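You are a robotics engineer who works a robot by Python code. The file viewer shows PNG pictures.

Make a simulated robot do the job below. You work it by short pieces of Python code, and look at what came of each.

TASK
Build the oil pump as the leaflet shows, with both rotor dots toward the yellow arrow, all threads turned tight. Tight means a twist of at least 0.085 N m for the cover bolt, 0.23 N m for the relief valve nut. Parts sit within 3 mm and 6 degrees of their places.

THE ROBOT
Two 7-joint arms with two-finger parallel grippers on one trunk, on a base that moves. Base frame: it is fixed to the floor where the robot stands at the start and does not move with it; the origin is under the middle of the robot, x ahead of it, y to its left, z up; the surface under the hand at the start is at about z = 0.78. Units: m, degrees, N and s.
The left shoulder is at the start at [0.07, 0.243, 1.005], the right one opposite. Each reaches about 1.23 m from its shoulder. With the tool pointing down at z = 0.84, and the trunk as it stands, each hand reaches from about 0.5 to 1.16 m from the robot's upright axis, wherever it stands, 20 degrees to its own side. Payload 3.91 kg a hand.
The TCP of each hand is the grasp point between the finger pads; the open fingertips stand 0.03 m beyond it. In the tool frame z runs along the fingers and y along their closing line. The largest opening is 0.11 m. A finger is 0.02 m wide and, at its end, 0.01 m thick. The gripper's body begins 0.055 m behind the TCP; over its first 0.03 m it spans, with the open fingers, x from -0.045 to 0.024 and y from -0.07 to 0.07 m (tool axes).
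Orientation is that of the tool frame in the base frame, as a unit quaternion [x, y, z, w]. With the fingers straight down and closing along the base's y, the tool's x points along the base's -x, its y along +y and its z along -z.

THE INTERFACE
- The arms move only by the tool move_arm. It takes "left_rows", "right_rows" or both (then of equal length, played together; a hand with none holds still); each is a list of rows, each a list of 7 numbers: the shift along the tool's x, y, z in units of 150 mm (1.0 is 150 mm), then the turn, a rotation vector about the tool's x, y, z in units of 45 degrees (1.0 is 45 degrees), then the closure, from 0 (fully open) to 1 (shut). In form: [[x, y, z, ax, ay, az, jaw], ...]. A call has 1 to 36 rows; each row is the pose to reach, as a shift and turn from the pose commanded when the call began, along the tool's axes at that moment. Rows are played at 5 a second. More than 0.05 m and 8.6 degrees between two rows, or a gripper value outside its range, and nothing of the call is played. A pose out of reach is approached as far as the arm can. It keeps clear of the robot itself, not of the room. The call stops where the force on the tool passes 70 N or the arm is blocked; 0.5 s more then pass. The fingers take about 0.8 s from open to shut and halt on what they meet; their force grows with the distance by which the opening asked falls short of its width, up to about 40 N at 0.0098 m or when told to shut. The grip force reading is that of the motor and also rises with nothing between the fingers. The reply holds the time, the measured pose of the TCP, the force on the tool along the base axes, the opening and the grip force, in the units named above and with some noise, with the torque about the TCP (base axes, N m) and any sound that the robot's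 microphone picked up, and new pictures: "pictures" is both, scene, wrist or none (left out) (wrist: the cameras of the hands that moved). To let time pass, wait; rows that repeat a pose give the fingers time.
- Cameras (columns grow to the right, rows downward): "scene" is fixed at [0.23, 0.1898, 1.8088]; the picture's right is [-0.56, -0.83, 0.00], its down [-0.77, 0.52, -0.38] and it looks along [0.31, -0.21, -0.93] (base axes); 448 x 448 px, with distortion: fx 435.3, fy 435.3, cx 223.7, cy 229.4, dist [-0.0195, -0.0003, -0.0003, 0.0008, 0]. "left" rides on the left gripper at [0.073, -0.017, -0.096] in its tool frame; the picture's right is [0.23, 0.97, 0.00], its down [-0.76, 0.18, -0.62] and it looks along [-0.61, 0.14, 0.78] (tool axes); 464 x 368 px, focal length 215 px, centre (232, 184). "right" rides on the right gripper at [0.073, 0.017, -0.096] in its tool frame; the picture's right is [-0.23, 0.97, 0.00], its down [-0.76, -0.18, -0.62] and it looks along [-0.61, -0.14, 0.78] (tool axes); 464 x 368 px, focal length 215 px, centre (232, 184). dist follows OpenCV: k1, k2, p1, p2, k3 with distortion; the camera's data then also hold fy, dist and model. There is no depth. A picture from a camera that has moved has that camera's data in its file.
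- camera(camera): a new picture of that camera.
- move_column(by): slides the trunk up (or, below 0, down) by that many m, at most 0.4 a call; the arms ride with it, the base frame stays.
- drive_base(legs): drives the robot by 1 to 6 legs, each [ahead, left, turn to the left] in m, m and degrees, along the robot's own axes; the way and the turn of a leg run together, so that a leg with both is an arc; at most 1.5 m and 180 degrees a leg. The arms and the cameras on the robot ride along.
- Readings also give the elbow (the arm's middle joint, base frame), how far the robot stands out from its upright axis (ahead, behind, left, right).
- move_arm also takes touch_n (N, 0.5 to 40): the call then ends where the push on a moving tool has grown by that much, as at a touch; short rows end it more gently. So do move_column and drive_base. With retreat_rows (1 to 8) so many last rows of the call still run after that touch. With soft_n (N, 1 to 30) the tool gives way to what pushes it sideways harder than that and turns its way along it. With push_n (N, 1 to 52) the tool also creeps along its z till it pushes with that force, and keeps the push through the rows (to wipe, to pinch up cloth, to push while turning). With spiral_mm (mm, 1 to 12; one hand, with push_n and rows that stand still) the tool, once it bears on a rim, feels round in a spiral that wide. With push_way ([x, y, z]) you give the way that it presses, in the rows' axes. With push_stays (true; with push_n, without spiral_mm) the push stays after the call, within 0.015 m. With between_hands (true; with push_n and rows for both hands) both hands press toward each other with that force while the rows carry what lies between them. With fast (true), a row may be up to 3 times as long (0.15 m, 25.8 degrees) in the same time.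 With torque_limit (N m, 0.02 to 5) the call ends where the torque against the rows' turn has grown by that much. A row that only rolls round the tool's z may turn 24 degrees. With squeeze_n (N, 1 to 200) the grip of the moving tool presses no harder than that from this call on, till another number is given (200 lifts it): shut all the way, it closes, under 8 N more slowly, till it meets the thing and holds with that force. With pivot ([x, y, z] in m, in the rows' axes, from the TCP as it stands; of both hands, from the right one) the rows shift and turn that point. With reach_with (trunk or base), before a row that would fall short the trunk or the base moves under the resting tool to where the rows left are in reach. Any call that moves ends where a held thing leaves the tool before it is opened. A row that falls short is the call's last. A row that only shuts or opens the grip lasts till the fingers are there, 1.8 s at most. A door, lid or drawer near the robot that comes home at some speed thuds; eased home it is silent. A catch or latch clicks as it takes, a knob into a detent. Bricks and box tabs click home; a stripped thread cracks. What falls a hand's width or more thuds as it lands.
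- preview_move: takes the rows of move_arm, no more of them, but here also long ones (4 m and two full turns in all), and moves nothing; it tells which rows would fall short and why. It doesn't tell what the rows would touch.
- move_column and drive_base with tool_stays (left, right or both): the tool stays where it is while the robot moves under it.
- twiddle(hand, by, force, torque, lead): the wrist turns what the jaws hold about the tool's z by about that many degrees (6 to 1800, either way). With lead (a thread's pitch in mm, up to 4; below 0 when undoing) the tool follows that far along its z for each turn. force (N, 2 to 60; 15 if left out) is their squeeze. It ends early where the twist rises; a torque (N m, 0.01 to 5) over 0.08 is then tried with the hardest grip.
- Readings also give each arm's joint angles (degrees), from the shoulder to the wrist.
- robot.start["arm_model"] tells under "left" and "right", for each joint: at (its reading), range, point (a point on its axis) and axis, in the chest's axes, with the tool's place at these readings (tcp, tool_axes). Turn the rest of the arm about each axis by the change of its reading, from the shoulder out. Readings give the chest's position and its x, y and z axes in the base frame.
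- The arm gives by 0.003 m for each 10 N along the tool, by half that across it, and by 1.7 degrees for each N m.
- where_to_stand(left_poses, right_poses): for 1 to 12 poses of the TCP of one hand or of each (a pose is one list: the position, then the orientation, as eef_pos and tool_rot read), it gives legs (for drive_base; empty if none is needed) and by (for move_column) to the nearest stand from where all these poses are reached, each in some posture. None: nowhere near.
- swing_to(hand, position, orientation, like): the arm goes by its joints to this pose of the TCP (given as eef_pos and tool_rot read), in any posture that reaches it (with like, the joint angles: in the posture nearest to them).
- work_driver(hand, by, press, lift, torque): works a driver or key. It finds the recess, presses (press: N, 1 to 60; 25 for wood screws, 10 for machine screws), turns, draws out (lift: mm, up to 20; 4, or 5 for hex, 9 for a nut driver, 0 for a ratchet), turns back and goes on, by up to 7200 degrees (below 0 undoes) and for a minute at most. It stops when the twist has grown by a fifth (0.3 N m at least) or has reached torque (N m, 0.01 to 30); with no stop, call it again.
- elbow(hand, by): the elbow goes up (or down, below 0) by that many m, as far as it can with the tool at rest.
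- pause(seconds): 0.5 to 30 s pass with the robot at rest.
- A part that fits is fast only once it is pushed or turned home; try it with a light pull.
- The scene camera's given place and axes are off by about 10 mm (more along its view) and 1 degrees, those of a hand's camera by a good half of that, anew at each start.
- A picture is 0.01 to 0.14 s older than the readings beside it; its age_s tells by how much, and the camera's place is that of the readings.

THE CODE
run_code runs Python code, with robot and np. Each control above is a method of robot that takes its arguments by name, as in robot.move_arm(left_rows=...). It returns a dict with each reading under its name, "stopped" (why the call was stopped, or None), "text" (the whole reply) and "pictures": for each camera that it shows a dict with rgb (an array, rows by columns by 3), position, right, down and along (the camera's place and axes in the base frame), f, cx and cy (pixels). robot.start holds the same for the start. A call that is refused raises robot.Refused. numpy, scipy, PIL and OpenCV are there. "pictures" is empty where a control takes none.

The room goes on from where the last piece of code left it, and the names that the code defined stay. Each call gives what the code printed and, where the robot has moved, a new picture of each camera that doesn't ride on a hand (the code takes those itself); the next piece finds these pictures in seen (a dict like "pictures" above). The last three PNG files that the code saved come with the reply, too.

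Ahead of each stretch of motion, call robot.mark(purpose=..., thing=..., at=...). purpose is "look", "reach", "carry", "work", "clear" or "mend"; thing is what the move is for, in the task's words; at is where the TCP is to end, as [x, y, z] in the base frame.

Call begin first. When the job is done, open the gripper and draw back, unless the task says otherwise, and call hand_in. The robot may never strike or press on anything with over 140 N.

Request:
begin()

```text
The code runs in /workdir/runs/start0.
clock: 0.0
left_eef_pos: [0.7688, 0.3518, 1.0525]
left_tool_rot: [0.0, 1.0, -0.001, -0.001]
left_ft_force: [0.1, 0.0, 0.3]
left_ft_torque: [-0.02, 0.0, 0.05]
left_finger_gap: 0.1099
left_finger_force: 0.1
left_joint angles: [91.7, 52.8, -65.3, 98.1, 94.7, -115.3, 46.5]
left_elbow: [0.4217, 0.6525, 1.0305]
right_eef_pos: [0.6659, -0.3229, 1.0985]
right_tool_rot: [0.0, 1.0, 0.0, -0.001]
right_ft_force: [0.5, 0.7, -0.2]
right_ft_torque: [-0.01, -0.02, -0.01]
right_finger_gap: 0.1099
right_finger_force: 0.0
right_joint angles: [99.3, 57.4, -68.3, 110.2, -74.3, 115.3, -122.7]
right_elbow: [0.3849, -0.6791, 1.069]
trunk travel left (down, up): [-0.45, 0.49]
robot x, y, heading: [-0.001, -0.003, 0.2]
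stands out: [0.836, 0.27, 0.748, 0.773]
chest position: [0.008, -0.0005, 1.0039]
chest axes: [[1.0, 0.0, -0.0092], [0.0, 1.0, 0.0], [0.0092, 0.0, 1.0]]
at 0 s; pictures: scene
```

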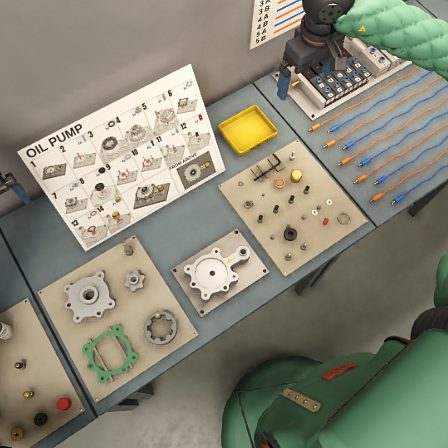

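```python
from PIL import Image
import cv2, json
print(robot.start.keys())
print(robot.start['text'])
def save(pic,name,scale=2,crop=None):
    im=Image.fromarray(np.asarray(pic['rgb']).astype(np.uint8))
    if crop: im=im.crop(crop)
    im=im.resize((int(im.width*scale),int(im.height*scale)),Image.BICUBIC)
    im.save(name)
P={}
for c in ['scene','left','right']:
    r=robot.camera(camera=c)
    P[c]=r['pictures'][c]
    print(c,{k:v for k,v in P[c].items() if k!='rgb'})
    save(P[c],c+'.png',2.5)
print(robot.start['arm_model'])
```

```text
dict_keys(['stopped', 'text', 'clock', 'left_eef_pos', 'left_tool_rot', 'left_ft_force', 'left_ft_torque', 'left_finger_gap', 'left_finger_force', 'left_joint angles', 'left_elbow', 'right_eef_pos', 'right_tool_rot', 'right_ft_force', 'right_ft_torque', 'right_finger_gap', 'right_finger_force', 'right_joint angles', 'right_elbow', 'trunk travel left (down, up)', 'robot x, y, heading', 'stands out', 'chest position', 'chest axes', 'pictures', 'arm_model'])
clock: 0.0
left_eef_pos: [0.7688, 0.3518, 1.0525]
left_tool_rot: [0.0, 1.0, -0.001, -0.001]
left_ft_force: [0.1, 0.0, 0.3]
left_ft_torque: [-0.02, 0.0, 0.05]
left_finger_gap: 0.1099
left_finger_force: 0.1
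left_joint angles: [91.7, 52.8, -65.3, 98.1, 94.7, -115.3, 46.5]
left_elbow: [0.4217, 0.6525, 1.0305]
right_eef_pos: [0.6659, -0.3229, 1.0985]
right_tool_rot: [0.0, 1.0, 0.0, -0.001]
right_ft_force: [0.5, 0.7, -0.2]
right_ft_torque: [-0.01, -0.02, -0.01]
right_finger_gap: 0.1099
right_finger_force: 0.0
right_joint angles: [99.3, 57.4, -68.3, 110.2, -74.3, 115.3, -122.7]
right_elbow: [0.3849, -0.6791, 1.069]
trunk travel left (down, up): [-0.45, 0.49]
robot x, y, heading: [-0.001, -0.003, 0.2]
stands out: [0.836, 0.27, 0.748, 0.773]
chest position: [0.008, -0.0005, 1.0039]
chest axes: [[1.0, 0.0, -0.0092], [0.0, 1.0, 0.0], [0.0092, 0.0, 1.0]]
scene {'position': array([0.23  , 0.1898, 1.8088]), 'right': array([-0.5578, -0.83  ,  0.    ]), 'down': array([-0.7683,  0.5163, -0.3784]), 'along': array([ 0.3141, -0.2111, -0.9256]), 'f': 435.3, 'cx': 223.7, 'cy': 229.4, 'fy': 435.3, 'dist': array([-0.0195, -0.0003, -0.0003,  0.0008,  0.    ]), 'model': 'radial', 'age_s': 0.098}
left {'position': array([0.6981, 0.336 , 1.1475]), 'right': array([-2.256e-01,  9.742e-01,  1.000e-04]), 'down': array([0.7633, 0.1766, 0.6214]), 'along': array([ 0.6053,  0.1402, -0.7835]), 'f': 214.8, 'cx': 232.0, 'cy': 184.0, 'age_s': 0.132}
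right {'position': array([ 0.5926, -0.3056,  1.194 ]), 'right': array([ 0.2268,  0.974 , -0.0012]), 'down': array([ 0.7625, -0.1769,  0.6223]), 'along': array([ 0.6059, -0.1421, -0.7827]), 'f': 214.8, 'cx': 232.0, 'cy': 184.0, 'age_s': 0.129}
{'left': {'at': [91.73, 52.8, -65.29, 98.07, 94.69, -115.34, 46.49], 'range': [[-66.0, 170.0], [-23.0, 147.0], [-147.0, 147.0], [2.0, 144.0], [-164.0, 164.0], [-115.0, 115.0], [-172.0, 172.0]], 'point': [[0.0608, 0.1559, 0.0013], [0.0608, 0.2425, 0.0013], [0.1588, 0.3718, 0.0052], [0.4137, 0.6529, 0.0307], [0.5378, 0.5746, 0.1039], [0.7465, 0.3521, 0.2528], [0.7475, 0.3521, 0.1978]], 'axis': [[0.0, -1.0, 0.0], [-0.0394, 0.0, 0.9992], [-0.6041, -0.7965, -0.0238], [0.3685, -0.2527, -0.8946], [-0.6148, 0.6556, -0.4384], [-0.7251, -0.6885, -0.0127], [-0.0172, -0.0003, 0.9999]], 'slides': [False, False, False, False, False, False, False], 'tcp': [0.7498, 0.3521, 0.0628], 'tool_axes': [[-0.9999, -0.0001, -0.0172], [-0.0001, 1.0, 0.0003], [0.0172, 0.0003, -0.9999]]}, 'right': {'at': [99.32, 57.44, -68.33, 110.23, -74.26, 115.28, -122.74], 'range': [[-66.0, 170.0], [-23.0, 147.0], [-147.0, 147.0], [2.0, 144.0], [-164.0, 164.0], [-115.0, 115.0], [-172.0, 172.0]], 'point': [[0.0608, -0.1558, 0.0013], [0.0608, -0.2425, 0.0013], [0.1468, -0.3792, 0.0163], [0.3739, -0.6797, 0.0696], [0.4783, -0.5811, 0.1487], [0.6418, -0.3228, 0.2964], [0.6428, -0.3229, 0.2414]], 'axis': [[0.0, -1.0, 0.0], [0.1711, 0.0, -0.9853], [0.5303, -0.8428, 0.0921], [-0.4655, -0.1987, 0.8624], [0.4815, 0.7608, 0.4352], [-0.841, 0.5408, -0.0149], [0.0174, -0.0005, -0.9998]], 'slides': [False, False, False, False, False, False, False], 'tcp': [0.6451, -0.3229, 0.1065], 'tool_axes': [[-0.9998, -0.0001, -0.0174], [-0.0001, 1.0, -0.0005], [0.0174, -0.0005, -0.9998]]}}
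at 0 s; pictures: scene.png, left.png, right.png
```

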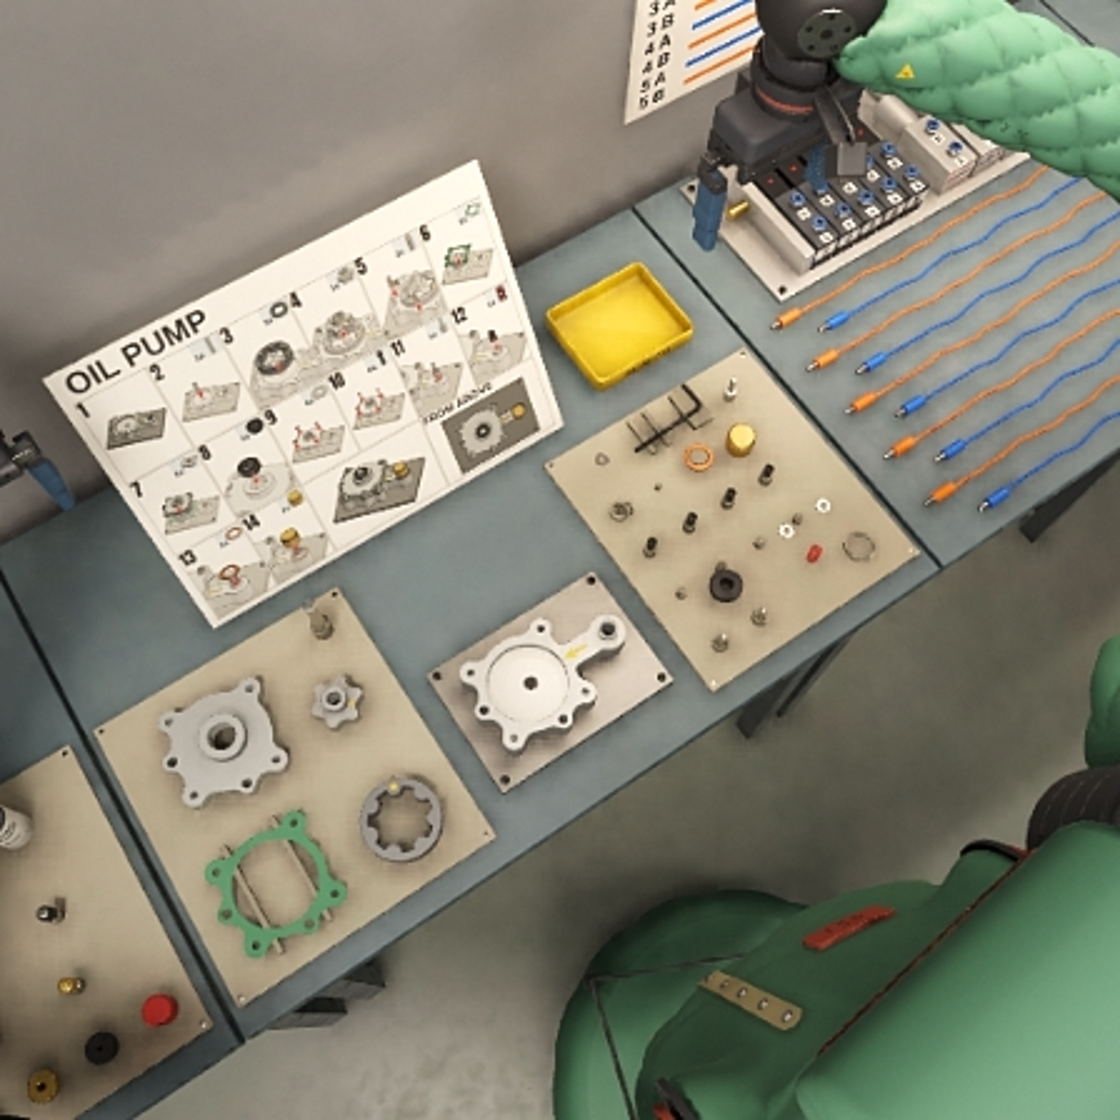

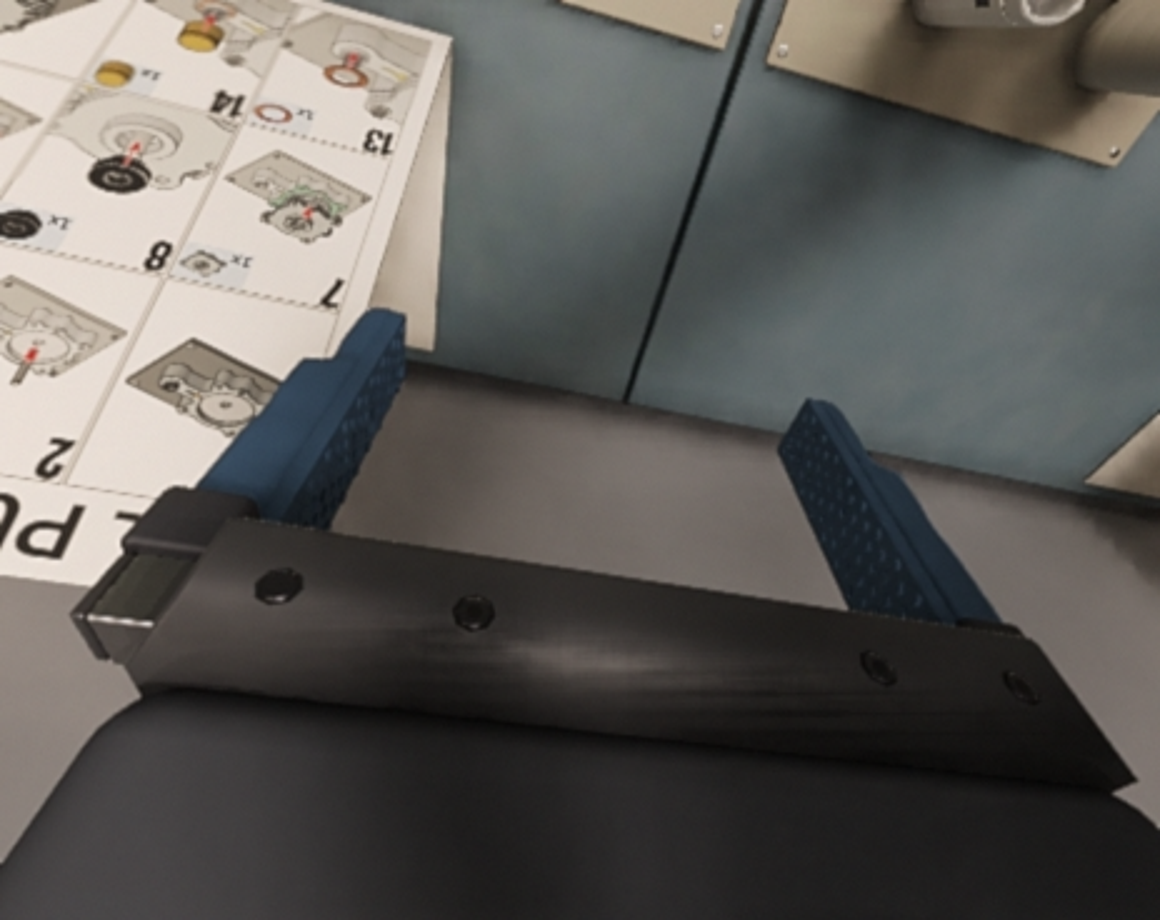

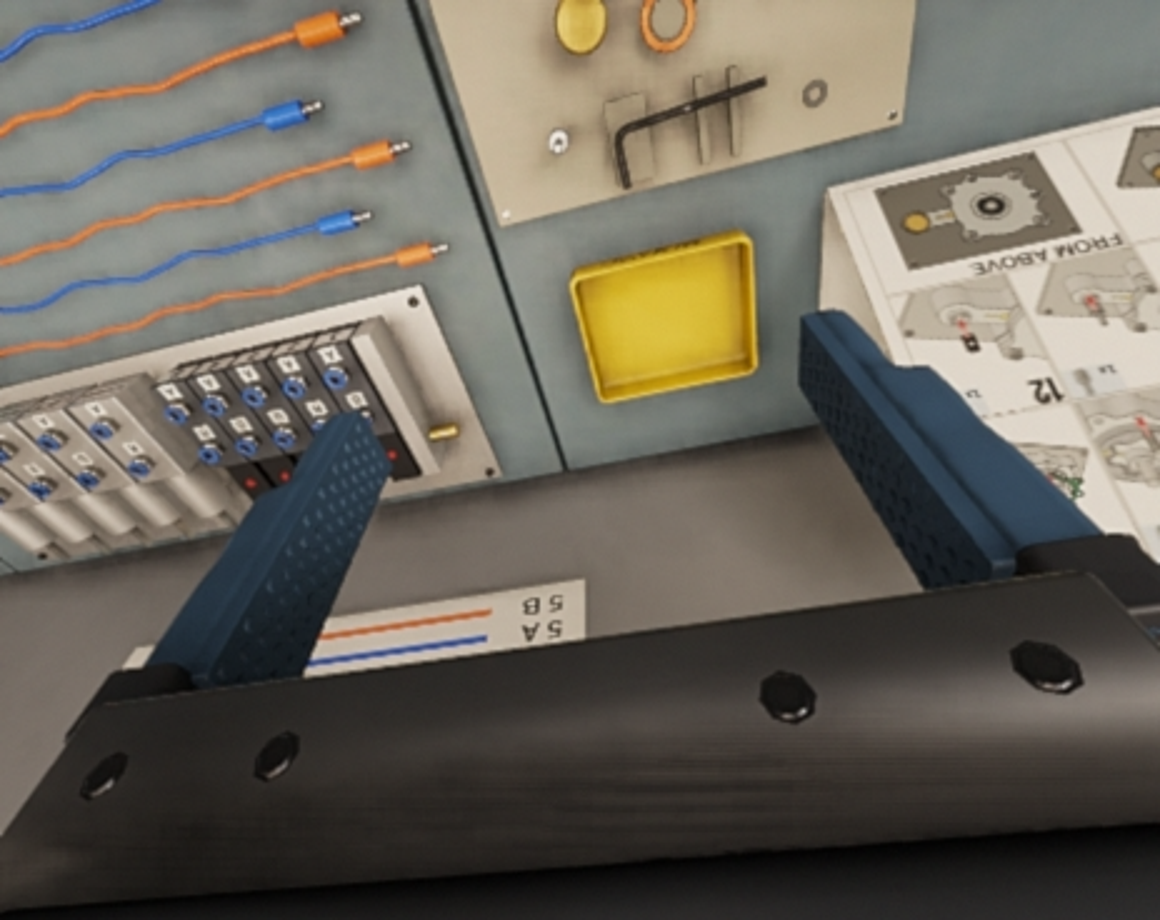

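```python
def grab(c,n=8):
    ims=[];
    for i in range(n):
        p=robot.camera(camera=c)['pictures'][c]
        ims.append(np.asarray(p['rgb']).astype(float))
    p=dict(p); p['rgb']=np.mean(ims,0); p['std']=np.std(ims,0).mean()
    return p
def save(pic,name,scale=2,crop=None,rot=0):
    im=Image.fromarray(np.clip(np.asarray(pic['rgb']),0,255).astype(np.uint8))
    if crop: im=im.crop(crop)
    im=im.resize((int(im.width*scale),int(im.height*scale)),Image.LANCZOS)
    if rot: im=im.rotate(rot,expand=True)
    im.save(name)
S0=grab('scene',12); print(S0['std'])
save(S0,'a.png',6,(10,55,235,260))
save(S0,'b.png',7,(205,125,380,285))
save(S0,'c.png',6,(30,220,280,410))
print(robot.camera(camera='scene')['text'])
```

```text
0.7293901877524669
taken
at 0 s; pictures: a.png, b.png, c.png
```

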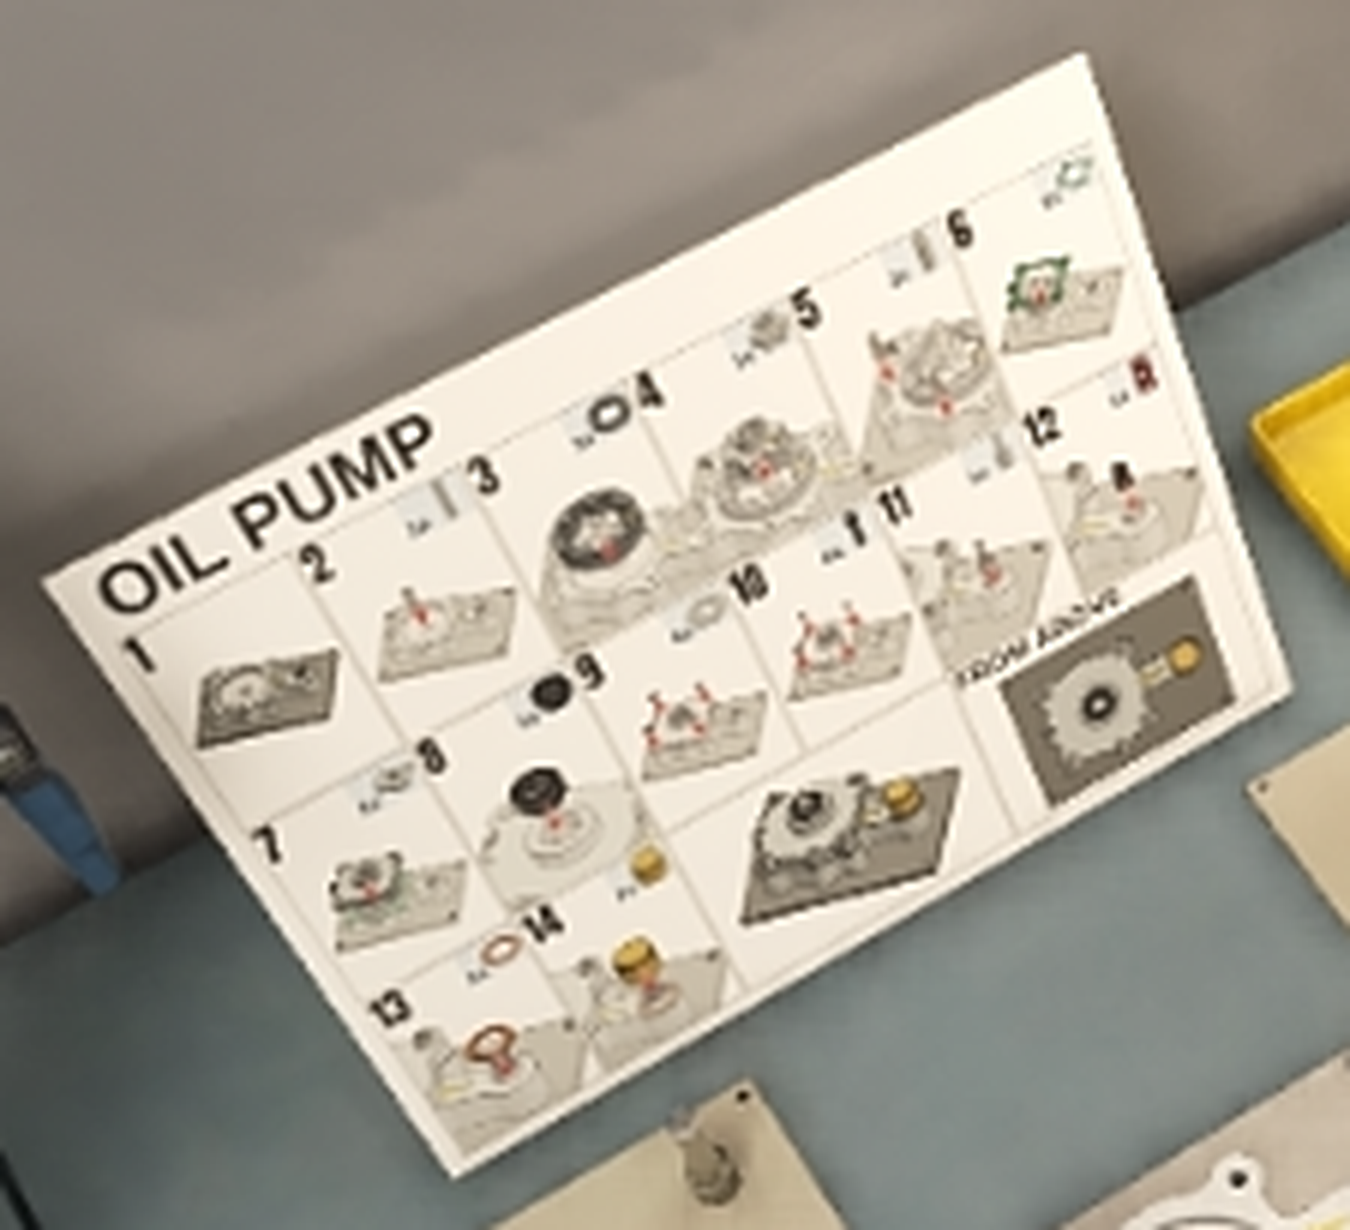

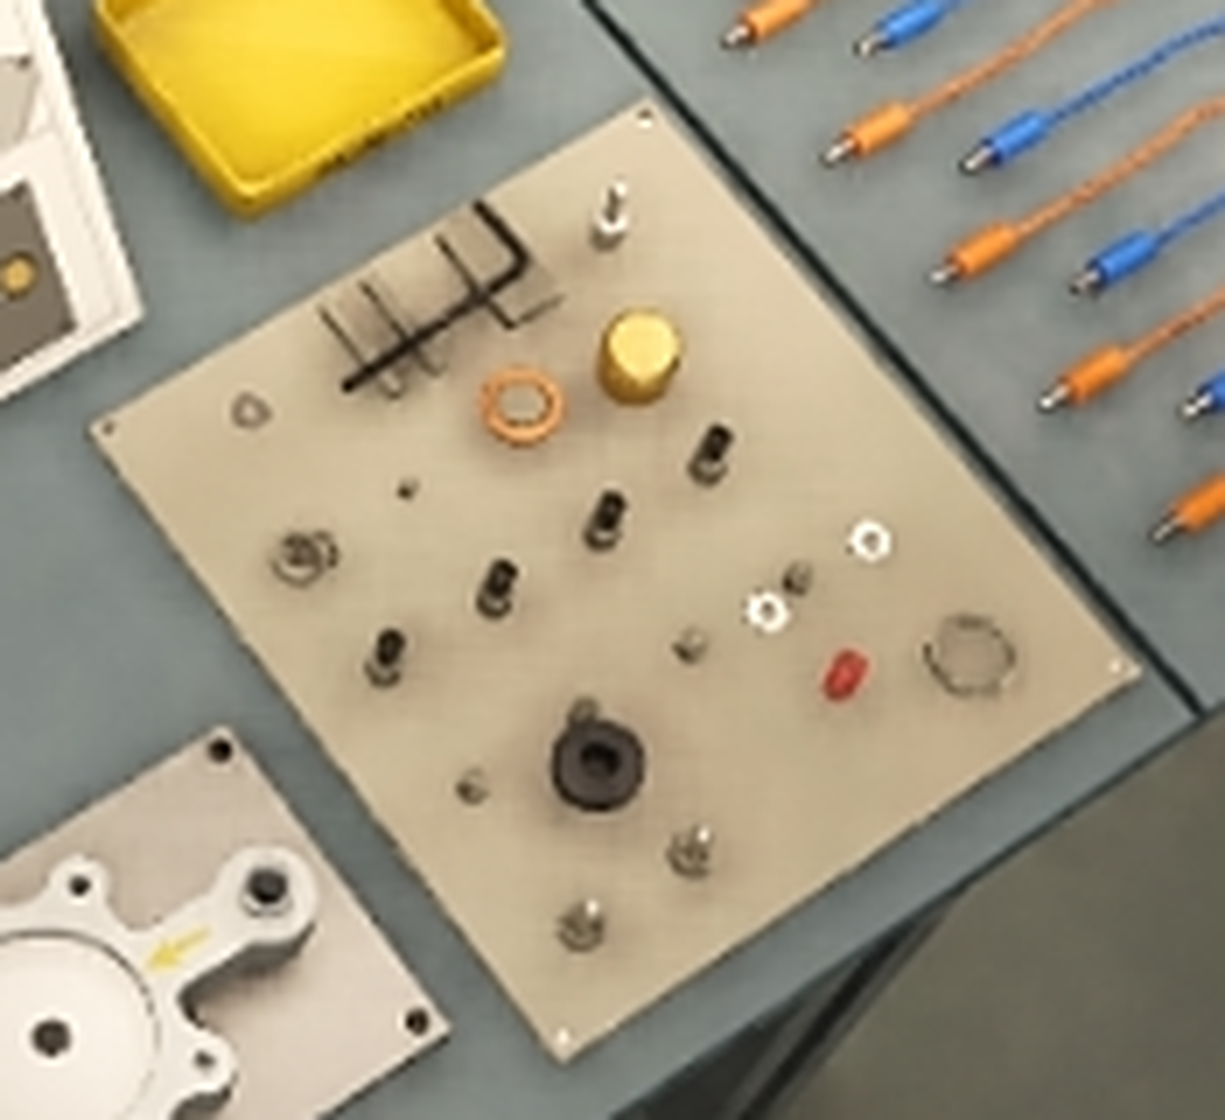

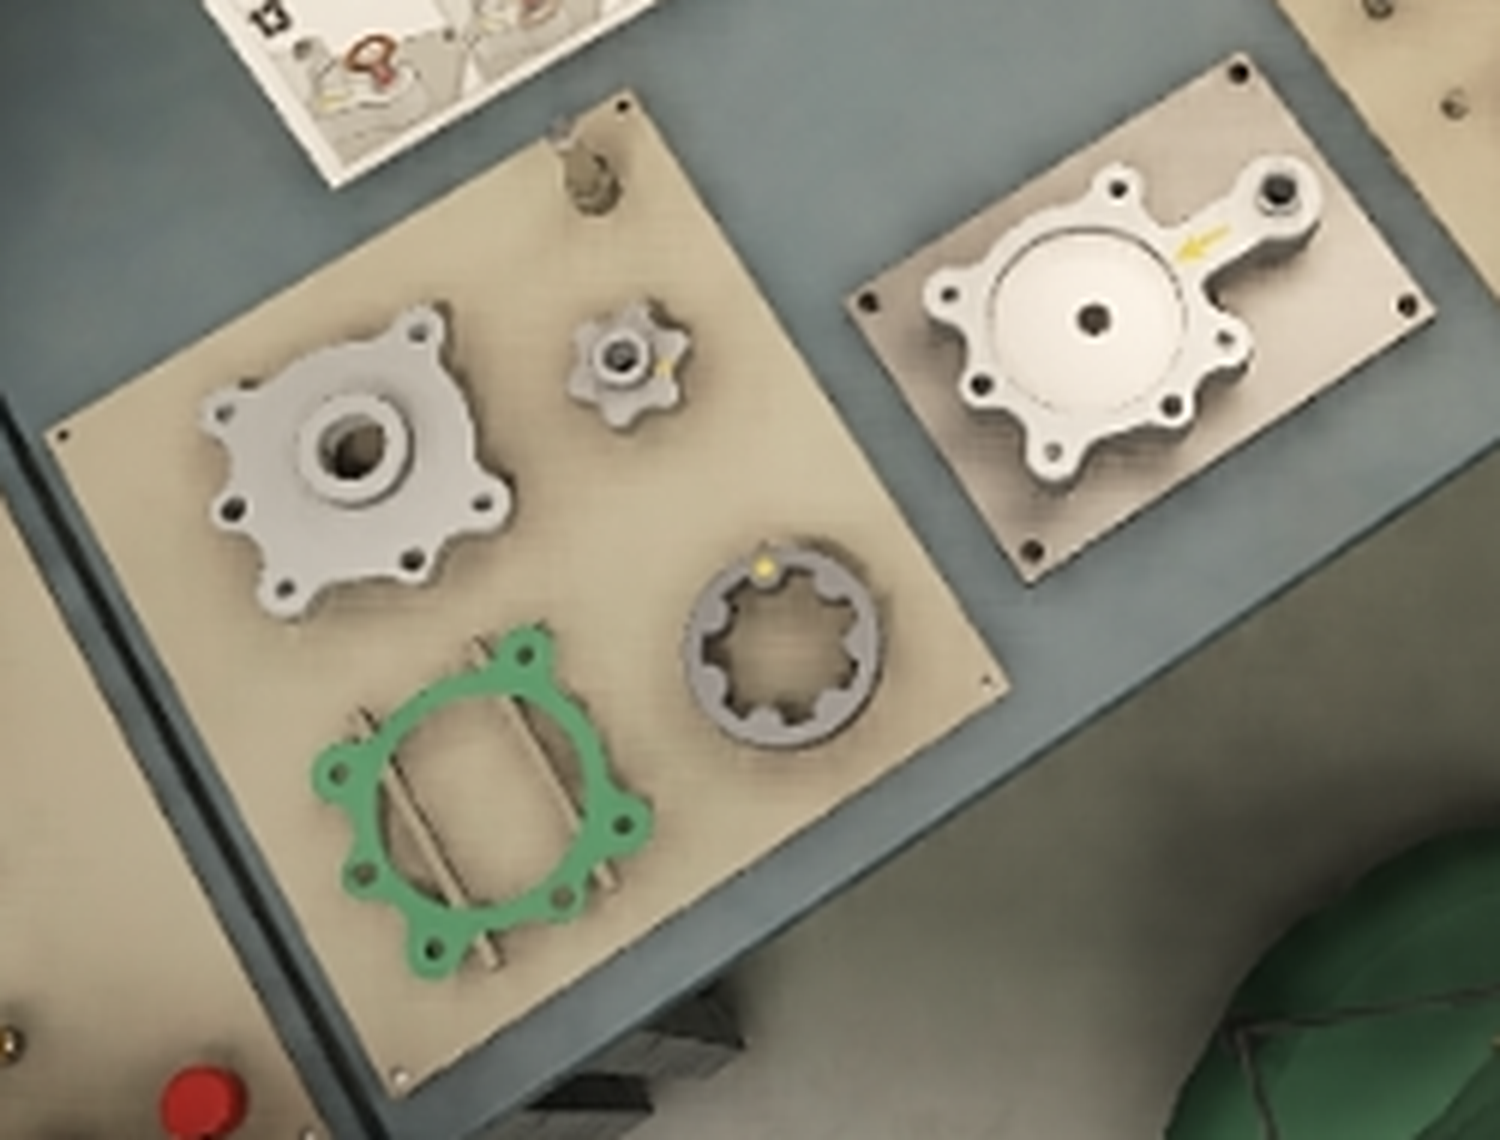

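```python
from scipy.spatial.transform import Rotation as Rot
def ray(p,u,v):
    x=(u-p['cx'])/p['f']; y=(v-p['cy'])/p.get('fy',p['f'])
    if 'dist' in p and p['dist'] is not None:
        K=np.array([[p['f'],0,p['cx']],[0,p.get('fy',p['f']),p['cy']],[0,0,1.]])
        x,y=cv2.undistortPoints(np.array([[[u,v]]],float),K,np.array(p['dist'],float))[0,0]
    d=np.array(p['right'])*x+np.array(p['down'])*y+np.array(p['along'])
    return np.array(p['position'],float),d/np.linalg.norm(d)
def bp(p,u,v,z):
    o,d=ray(p,u,v); return o+d*(z-o[2])/d[2]
def proj(p,X):
    X=np.atleast_2d(X)-np.array(p['position'])
    zc=X@np.array(p['along']); x=X@np.array(p['right'])/zc; y=X@np.array(p['down'])/zc
    if 'dist' in p and p['dist'] is not None:
        k1,k2,p1,p2,k3=p['dist']; r2=x*x+y*y; s=1+k1*r2+k2*r2**2+k3*r2**3
        x,y=x*s+2*p1*x*y+p2*(r2+2*x*x), y*s+p1*(r2+2*y*y)+2*p2*x*y
    return np.stack([x*p['f']+p['cx'],y*p.get('fy',p['f'])+p['cy']],-1)
def ortho(p,x0,x1,y0,y1,z,res=0.0005,name=None,grid=0.02):
    # top view: up = +x, left = +y
    xs=np.arange(x1,x0,-res); ys=np.arange(y1,y0,-res)
    X,Y=np.meshgrid(xs,ys,indexing='ij')
    uv=proj(p,np.stack([X.ravel(),Y.ravel(),np.full(X.size,z)],-1)).reshape(*X.shape,2).astype(np.float32)
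    im=cv2.remap(np.clip(p['rgb'],0,255).astype(np.uint8),uv[...,0],uv[...,1],cv2.INTER_CUBIC)
    if name:
        o=im.copy()
        if grid:
            for gx in np.arange(np.ceil(x0/grid)*grid,x1,grid):
                r=int(round((x1-gx)/res)); cv2.line(o,(0,r),(12,r),(255,0,0),1); cv2.putText(o,'%.3f'%gx,(14,r+4),0,0.4,(255,0,0),1)
            for gy in np.arange(np.ceil(y0/grid)*grid,y1,grid):
                c=int(round((y1-gy)/res)); cv2.line(o,(c,0),(c,12),(255,0,0),1); cv2.putText(o,'%.3f'%gy,(c-20,24),0,0.4,(255,0,0),1)
            for gx in np.arange(np.ceil(x0/grid)*grid,x1,grid):
                for gy in np.arange(np.ceil(y0/grid)*grid,y1,grid):
                    cv2.circle(o,(int(round((y1-gy)/res)),int(round((x1-gx)/res))),1,(255,0,0),-1)
        Image.fromarray(o).save(name)
    return im
ortho(S0,0.3,0.95,-0.45,0.55,0.78,0.0007,'a.png',0.05)
L0=grab('left',8); R0=grab('right',8)
save(L0,'b.png',5,(0,0,200,240),180)
save(R0,'c.png',5,(200,0,464,220),180)
```

```text
at 0 s; pictures: a.png, b.png, c.png
```

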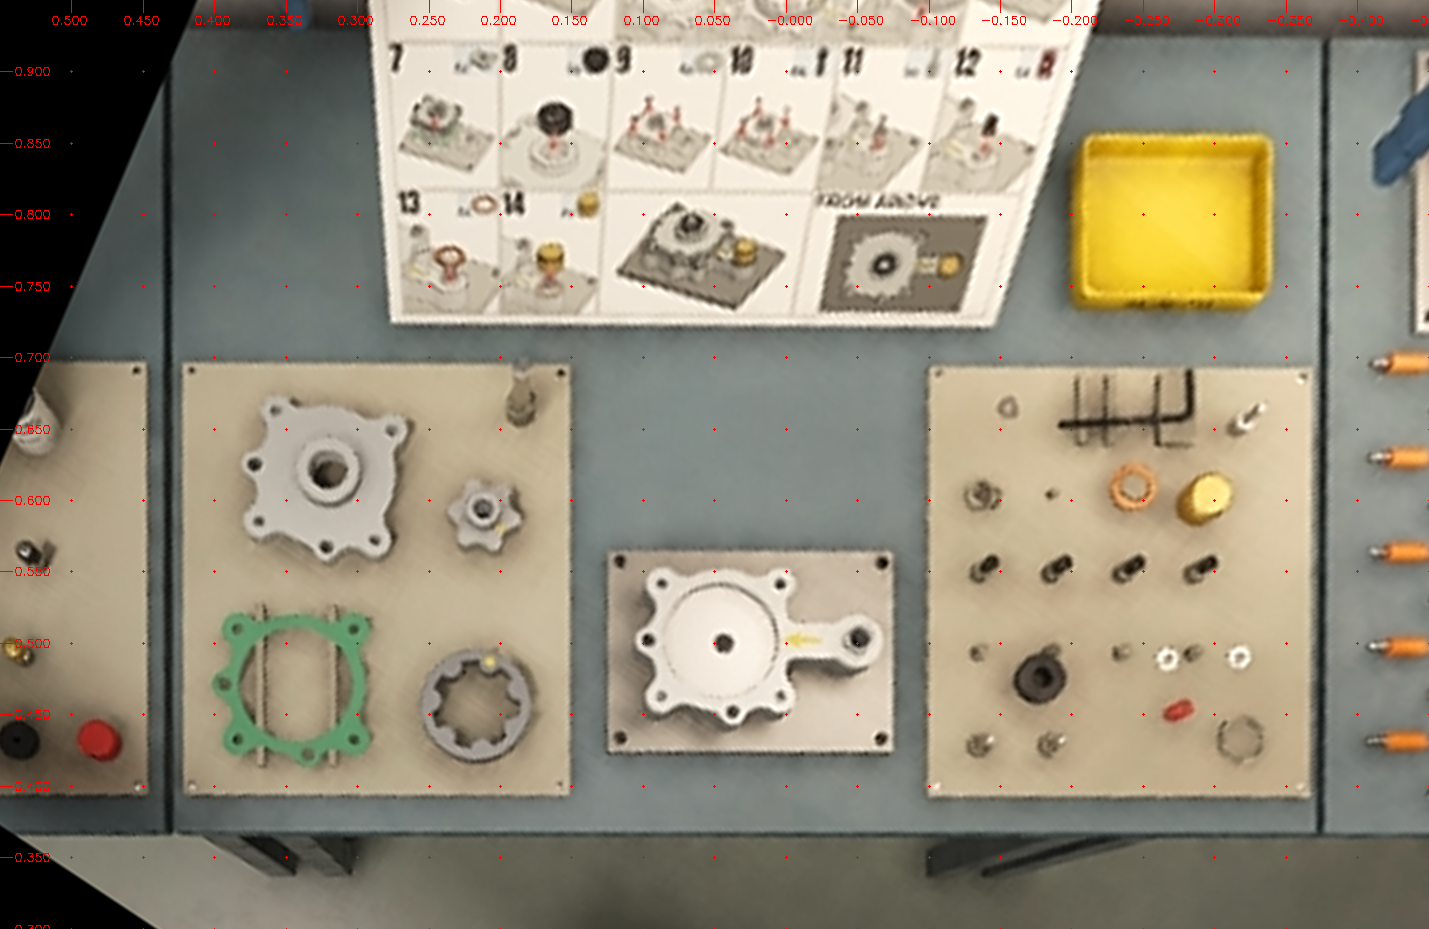

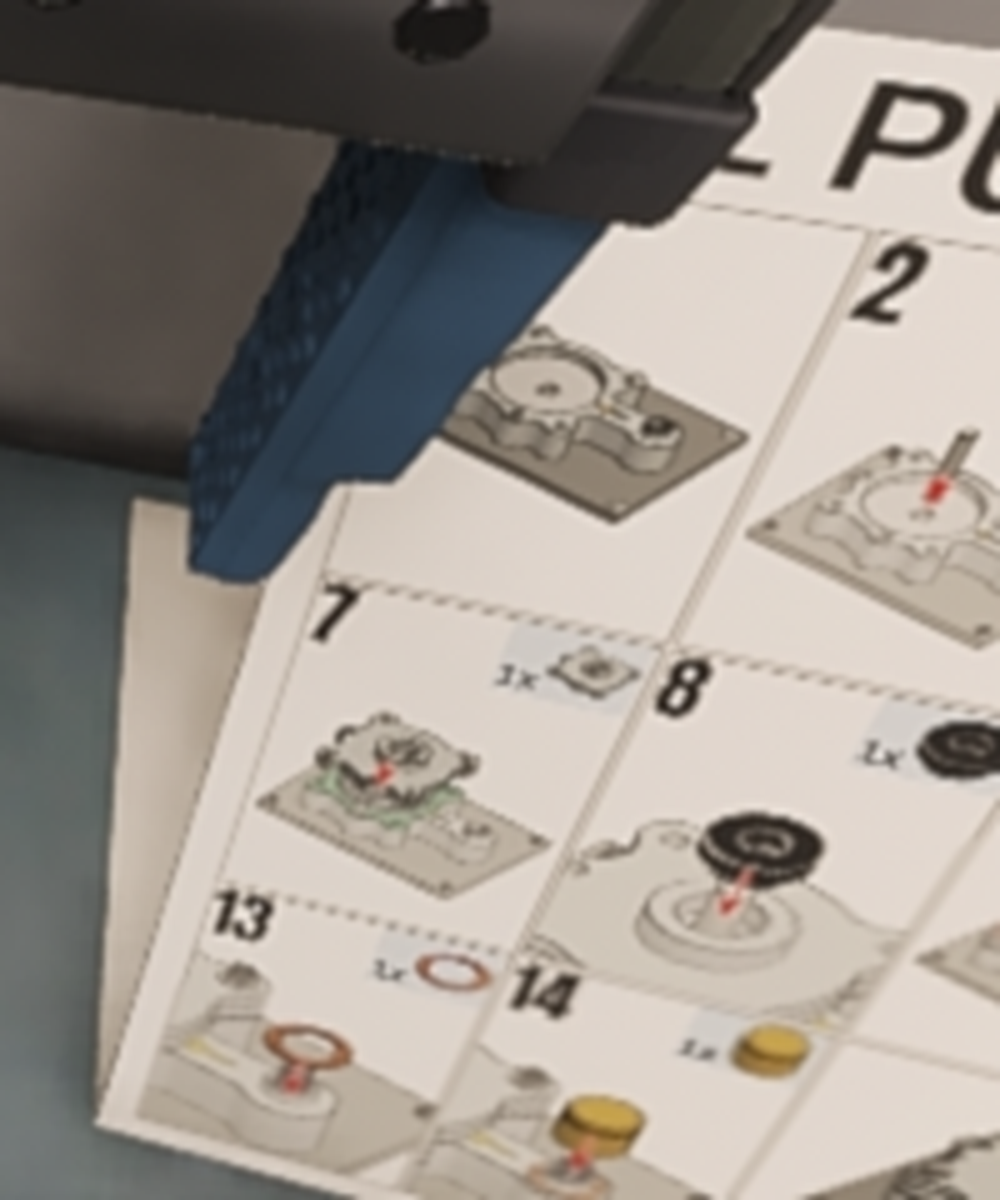

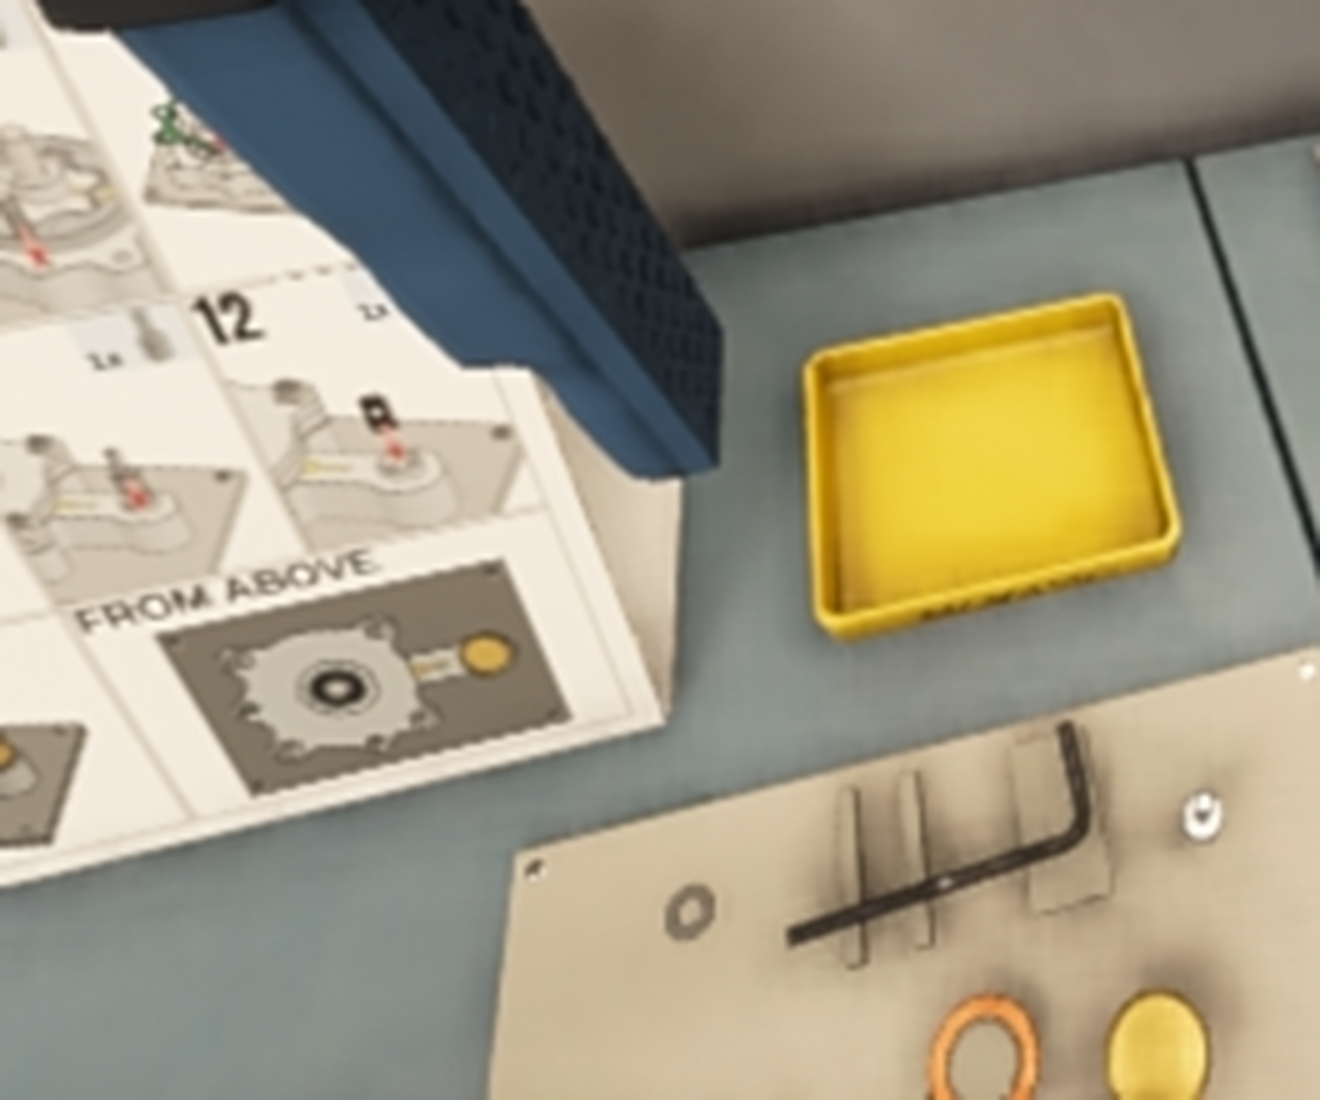

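```python
RD=Rot.from_quat([0,1,0,0])
def RY(yaw): return Rot.from_euler('z',yaw,degrees=True)*RD
def pose(x,y,z,yaw=0): return [x,y,z]+list(RY(yaw).as_quat())
Lp=[pose(0.66,0.185,0.85),pose(0.455,0.215,0.82),pose(0.59,0.21,0.83),pose(0.47,0.34,0.82),pose(0.62,0.32,0.83),pose(0.5,0.045,0.84),pose(0.5,0.045,0.95),pose(0.5,0.045,0.84,-90),pose(0.455,0.215,0.82,90)]
Rp=[pose(0.428,-0.135,0.83),pose(0.428,-0.185,0.83),pose(0.66,-0.32,0.83),pose(0.5,0.09,0.85),pose(0.45,0.04,0.85),pose(0.46,0.085,0.95),pose(0.5,-0.05,0.85,60),pose(0.5,-0.05,0.85,-60)]
for a in [dict(left_poses=Lp),dict(right_poses=Rp),dict(left_poses=Lp,right_poses=Rp)]:
    try:
        r=robot.where_to_stand(**a); print(r)
    except Exception as e: print('ERR',e)
print([m for m in dir(robot) if not m.startswith('_')])
```

```text
{'stopped': None, 'text': 'legs: []\nby: -0.1', 'legs': [], 'by': -0.1, 'pictures': {}}
{'stopped': None, 'text': 'legs: [[-0.075, 0.0, 0.0]]\nby: 0.0', 'legs': [[-0.075, 0.0, 0.0]], 'by': 0.0, 'pictures': {}}
{'stopped': None, 'text': 'legs: [[-0.075, 0.0, 0.0]]\nby: 0.0', 'legs': [[-0.075, 0.0, 0.0]], 'by': 0.0, 'pictures': {}}
['Refused', 'start']
at 0 s; pictures: scene
```

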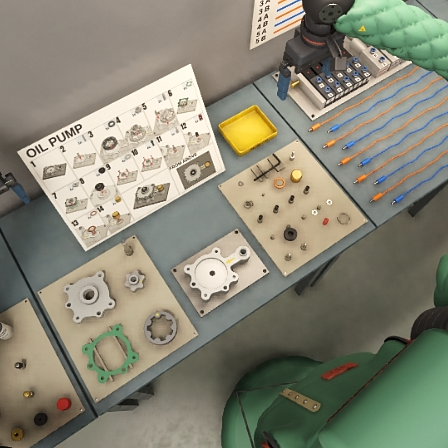

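```python
from scipy.optimize import least_squares
AM=robot.start['arm_model']
def fk(side,q,pts=False):
    m=AM[side]; R=np.eye(3); t=np.zeros(3); P=[]
    for i in range(7):
        a=np.array(m['axis'][i]); a=a/np.linalg.norm(a); p=np.array(m['point'][i])
        P.append(R@p+t)
        Ri=Rot.from_rotvec(a*np.radians(q[i]-m['at'][i])).as_matrix()
        t=R@(p-Ri@p)+t; R=R@Ri
    T=R@np.array(m['tcp'])+t; A=R@np.array(m['tool_axes']).T
    return (T,A,np.array(P)) if pts else (T,A)
def ik(side,pos,R,chest,q0=None):
    m=AM[side]; rg=np.array(m['range']); q0=np.array(m['at']) if q0 is None else q0
    q0=np.clip(q0,rg[:,0]+.1,rg[:,1]-.1)
    mid=rg.mean(1); half=(rg[:,1]-rg[:,0])/2
    def f(q):
        T,A=fk(side,q)
        return np.r_[(T+chest-pos)*1000,Rot.from_matrix(A@R.as_matrix().T).as_rotvec()*300, 1.0*((q-mid)/half)**5]
    s=least_squares(f,q0,bounds=(rg[:,0],rg[:,1]))
    return s.x,np.linalg.norm(s.fun[:6])
np.set_printoptions(precision=4,suppress=True,linewidth=200)
for back,up in [(0.0,0),(0.15,0),(0.25,0),(0.25,0.1),(0.2,0.2),(0.25,0.2),(0.2,0.3),(0.25,-0.1)]:
    ch=np.array([0.008-back,0,1.004+up]); print('back',back,'up',up)
    for side,p in [('left',(0.5,0.045,0.85)),('left',(0.45,0.3,0.82)),('right',(0.43,-0.135,0.82)),('right',(0.5,0.09,0.85)),('right',(0.5,0.09,0.95)),('right',(0.66,-0.32,0.83))]:
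        q,e=ik(side,np.array(p),RY(0),ch); T,A,Pp=fk(side,q,True)
        print('  ',side,p,np.round(q),round(e,1),'elbow',np.round(Pp[3]+ch,2))
```

```text
back 0.0 up 0
   left (0.5, 0.045, 0.85) [ 106.   37. -102.  134.   98.  -80.   95.] 0.0 elbow [0.51 0.54 1.12]
   left (0.45, 0.3, 0.82) [ 107.   74. -108.  144.   92.  -86.   69.] 7.1 elbow [0.25 0.75 1.05]
   right (0.43, -0.135, 0.82) [ 132.   36. -135.  144.  -79.   55.  -90.] 14.4 elbow [ 0.42 -0.54  1.29]
   right (0.5, 0.09, 0.85) [ 106.   20. -101.  125.  -80.   77.  -78.] 0.0 elbow [ 0.57 -0.39  1.15]
   right (0.5, 0.09, 0.95) [117.  21. -99. 123. -68.  77. -82.] 0.0 elbow [ 0.53 -0.4   1.24]
   right (0.66, -0.32, 0.83) [ 101.   63. -102.  119.  -86.   86. -125.] 0.0 elbow [ 0.34 -0.71  1.05]
back 0.15 up 0
   left (0.5, 0.045, 0.85) [ 104.   35. -102.  116.   99.  -81.   79.] 0.0 elbow [0.37 0.52 1.11]
   left (0.45, 0.3, 0.82) [ 100.   65. -101.  127.   92.  -86.   61.] 0.0 elbow [0.18 0.72 1.04]
   right (0.43, -0.135, 0.82) [ 101.   47. -103.  128.  -86.   82. -100.] 0.0 elbow [ 0.31 -0.62  1.08]
   right (0.5, 0.09, 0.85) [ 104.   20. -102.  108.  -79.   79.  -95.] 0.0 elbow [ 0.42 -0.4   1.13]
   right (0.5, 0.09, 0.95) [ 113.   20. -102.  106.  -69.   80.  -98.] 0.0 elbow [ 0.4  -0.4   1.21]
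   right (0.66, -0.32, 0.83) [  99.   52. -102.   97.  -84.   85. -135.] 0.0 elbow [ 0.28 -0.64  1.06]
back 0.25 up 0
   left (0.5, 0.045, 0.85) [ 102.   32. -102.  102.   99.  -82.   69.] 0.0 elbow [0.29 0.49 1.1 ]
   left (0.45, 0.3, 0.82) [  99.   58. -102.  113.   93.  -85.   54.] 0.0 elbow [0.13 0.68 1.05]
   right (0.43, -0.135, 0.82) [ 100.   44. -103.  115.  -85.   82. -110.] 0.0 elbow [ 0.23 -0.59  1.08]
   right (0.5, 0.09, 0.85) [ 102.   18. -103.   95.  -78.   81. -106.] 0.0 elbow [ 0.33 -0.38  1.11]
   right (0.5, 0.09, 0.95) [ 111.   18. -104.   93.  -70.   83. -108.] 0.0 elbow [ 0.31 -0.37  1.19]
   right (0.66, -0.32, 0.83) [  97.   43. -101.   80.  -83.   85. -144.] 0.0 elbow [ 0.24 -0.58  1.06]
back 0.25 up 0.1
   left (0.5, 0.045, 0.85) [  93.   32. -101.  102.   91.  -80.   70.] 0.0 elbow [0.3  0.5  1.12]
   left (0.45, 0.3, 0.82) [ 87.  58. -98. 112.  85. -81.  55.] 0.0 elbow [0.14 0.68 1.09]
   right (0.43, -0.135, 0.82) [  90.   43. -101.  114.  -94.   80. -109.] 0.0 elbow [ 0.24 -0.59  1.1 ]
   right (0.5, 0.09, 0.85) [  93.   18. -102.   95.  -87.   79. -104.] 0.0 elbow [ 0.34 -0.38  1.13]
   right (0.5, 0.09, 0.95) [ 102.   18. -103.   95.  -78.   81. -106.] 0.0 elbow [ 0.33 -0.38  1.21]
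   right (0.66, -0.32, 0.83) [  89.   43.  -99.   79.  -89.   81. -144.] 0.0 elbow [ 0.24 -0.58  1.1 ]
back 0.2 up 0.2
   left (0.5, 0.045, 0.85) [  83.   33. -100.  107.   80.  -79.   75.] 0.0 elbow [0.34 0.51 1.14]
   left (0.45, 0.3, 0.82) [ 74.  60. -93. 116.  75. -78.  58.] 0.0 elbow [0.16 0.69 1.12]
   right (0.43, -0.135, 0.82) [  79.   45. -100.  118. -105.   78. -105.] 0.0 elbow [ 0.27 -0.6   1.12]
   right (0.5, 0.09, 0.85) [  84.   19. -102.   99.  -97.   78.  -99.] 0.0 elbow [ 0.39 -0.39  1.15]
   right (0.5, 0.09, 0.95) [  94.   19. -102.  101.  -88.   79.  -99.] 0.0 elbow [ 0.39 -0.39  1.24]
   right (0.66, -0.32, 0.83) [  81.   46.  -97.   85.  -95.   76. -140.] 0.0 elbow [ 0.27 -0.6   1.14]
back 0.25 up 0.2
   left (0.5, 0.045, 0.85) [ 83.  31. -99. 100.  82. -79.  70.] 0.0 elbow [0.3  0.49 1.14]
   left (0.45, 0.3, 0.82) [ 75.  57. -94. 109.  77. -78.  54.] 0.0 elbow [0.14 0.67 1.12]
   right (0.43, -0.135, 0.82) [  79.   43. -100.  111. -103.   78. -109.] 0.0 elbow [ 0.23 -0.58  1.13]
   right (0.5, 0.09, 0.85) [  84.   18. -101.   92.  -96.   78. -105.] 0.0 elbow [ 0.34 -0.37  1.15]
   right (0.5, 0.09, 0.95) [  93.   18. -102.   95.  -87.   79. -104.] 0.0 elbow [ 0.34 -0.38  1.23]
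   right (0.66, -0.32, 0.83) [  81.   41.  -97.   76.  -93.   76. -144.] 0.0 elbow [ 0.24 -0.57  1.14]
back 0.2 up 0.3
   left (0.5, 0.045, 0.85) [ 72.  32. -97. 102.  72. -77.  73.] 0.0 elbow [0.32 0.5  1.16]
   left (0.45, 0.3, 0.82) [ 62.  57. -89. 111.  68. -75.  56.] 0.0 elbow [0.16 0.68 1.16]
   right (0.43, -0.135, 0.82) [  69.   43.  -99.  112. -113.   75. -106.] 0.0 elbow [ 0.26 -0.58  1.15]
   right (0.5, 0.09, 0.85) [  75.   18. -101.   94. -105.   76. -101.] 0.0 elbow [ 0.38 -0.38  1.17]
   right (0.5, 0.09, 0.95) [  84.   19. -102.   99.  -97.   78.  -99.] 0.0 elbow [ 0.39 -0.39  1.25]
   right (0.66, -0.32, 0.83) [  74.   43.  -97.   80.  -99.   71. -141.] 0.0 elbow [ 0.27 -0.59  1.19]
back 0.25 up -0.1
   left (0.5, 0.045, 0.85) [ 111.   31. -104.  101.  108.  -85.   67.] 0.0 elbow [0.27 0.49 1.07]
   left (0.45, 0.3, 0.82) [ 111.   57. -106.  112.  102.  -88.   53.] 0.0 elbow [0.12 0.68 1.02]
   right (0.43, -0.135, 0.82) [ 111.   43. -104.  114.  -76.   84. -112.] 0.0 elbow [ 0.21 -0.58  1.05]
   right (0.5, 0.09, 0.85) [ 111.   18. -104.   93.  -70.   83. -108.] 0.0 elbow [ 0.31 -0.37  1.09]
   right (0.5, 0.09, 0.95) [ 119.   16. -105.   89.  -61.   86. -112.] 0.0 elbow [ 0.28 -0.36  1.16]
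   right (0.66, -0.32, 0.83) [ 106.   42. -104.   79.  -78.   89. -145.] 0.0 elbow [ 0.23 -0.58  1.02]
at 0 s; pictures: none, as the robot has not moved
```

```python
for c in ['left','right']:
    for i in range(4):
        r=robot.camera(camera=c); p=r['pictures'][c]; print(c,p['position'],p['along'],p['right'],p['age_s'])
print(r.keys())
print(robot.start['left_eef_pos'],robot.start['left_tool_rot'])
r=robot.preview_move(left_rows=[[0,0,0,0,0,0,0]]); print(r)
```

```text
left [0.6981 0.336  1.1475] [ 0.6053  0.1402 -0.7835] [-0.2256  0.9742  0.0001] 0.132
left [0.6981 0.336  1.1475] [ 0.6053  0.1402 -0.7835] [-0.2256  0.9742  0.0001] 0.132
left [0.6981 0.336  1.1475] [ 0.6053  0.1402 -0.7835] [-0.2256  0.9742  0.0001] 0.132
left [0.6981 0.336  1.1475] [ 0.6053  0.1402 -0.7835] [-0.2256  0.9742  0.0001] 0.132
right [ 0.5926 -0.3056  1.194 ] [ 0.6059 -0.1421 -0.7827] [ 0.2268  0.974  -0.0012] 0.129
right [ 0.5926 -0.3056  1.194 ] [ 0.6059 -0.1421 -0.7827] [ 0.2268  0.974  -0.0012] 0.129
right [ 0.5926 -0.3056  1.194 ] [ 0.6059 -0.1421 -0.7827] [ 0.2268  0.974  -0.0012] 0.129
right [ 0.5926 -0.3056  1.194 ] [ 0.6059 -0.1421 -0.7827] [ 0.2268  0.974  -0.0012] 0.129
dict_keys(['stopped', 'text', 'taken', 'pictures'])
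[0.7688, 0.3518, 1.0525] [0.0, 1.0, -0.001, -0.001]
{'stopped': None, 'text': 'every row is in reach', 'every row is in reach': '', 'pictures': {}}
at 0 s; pictures: scene
```

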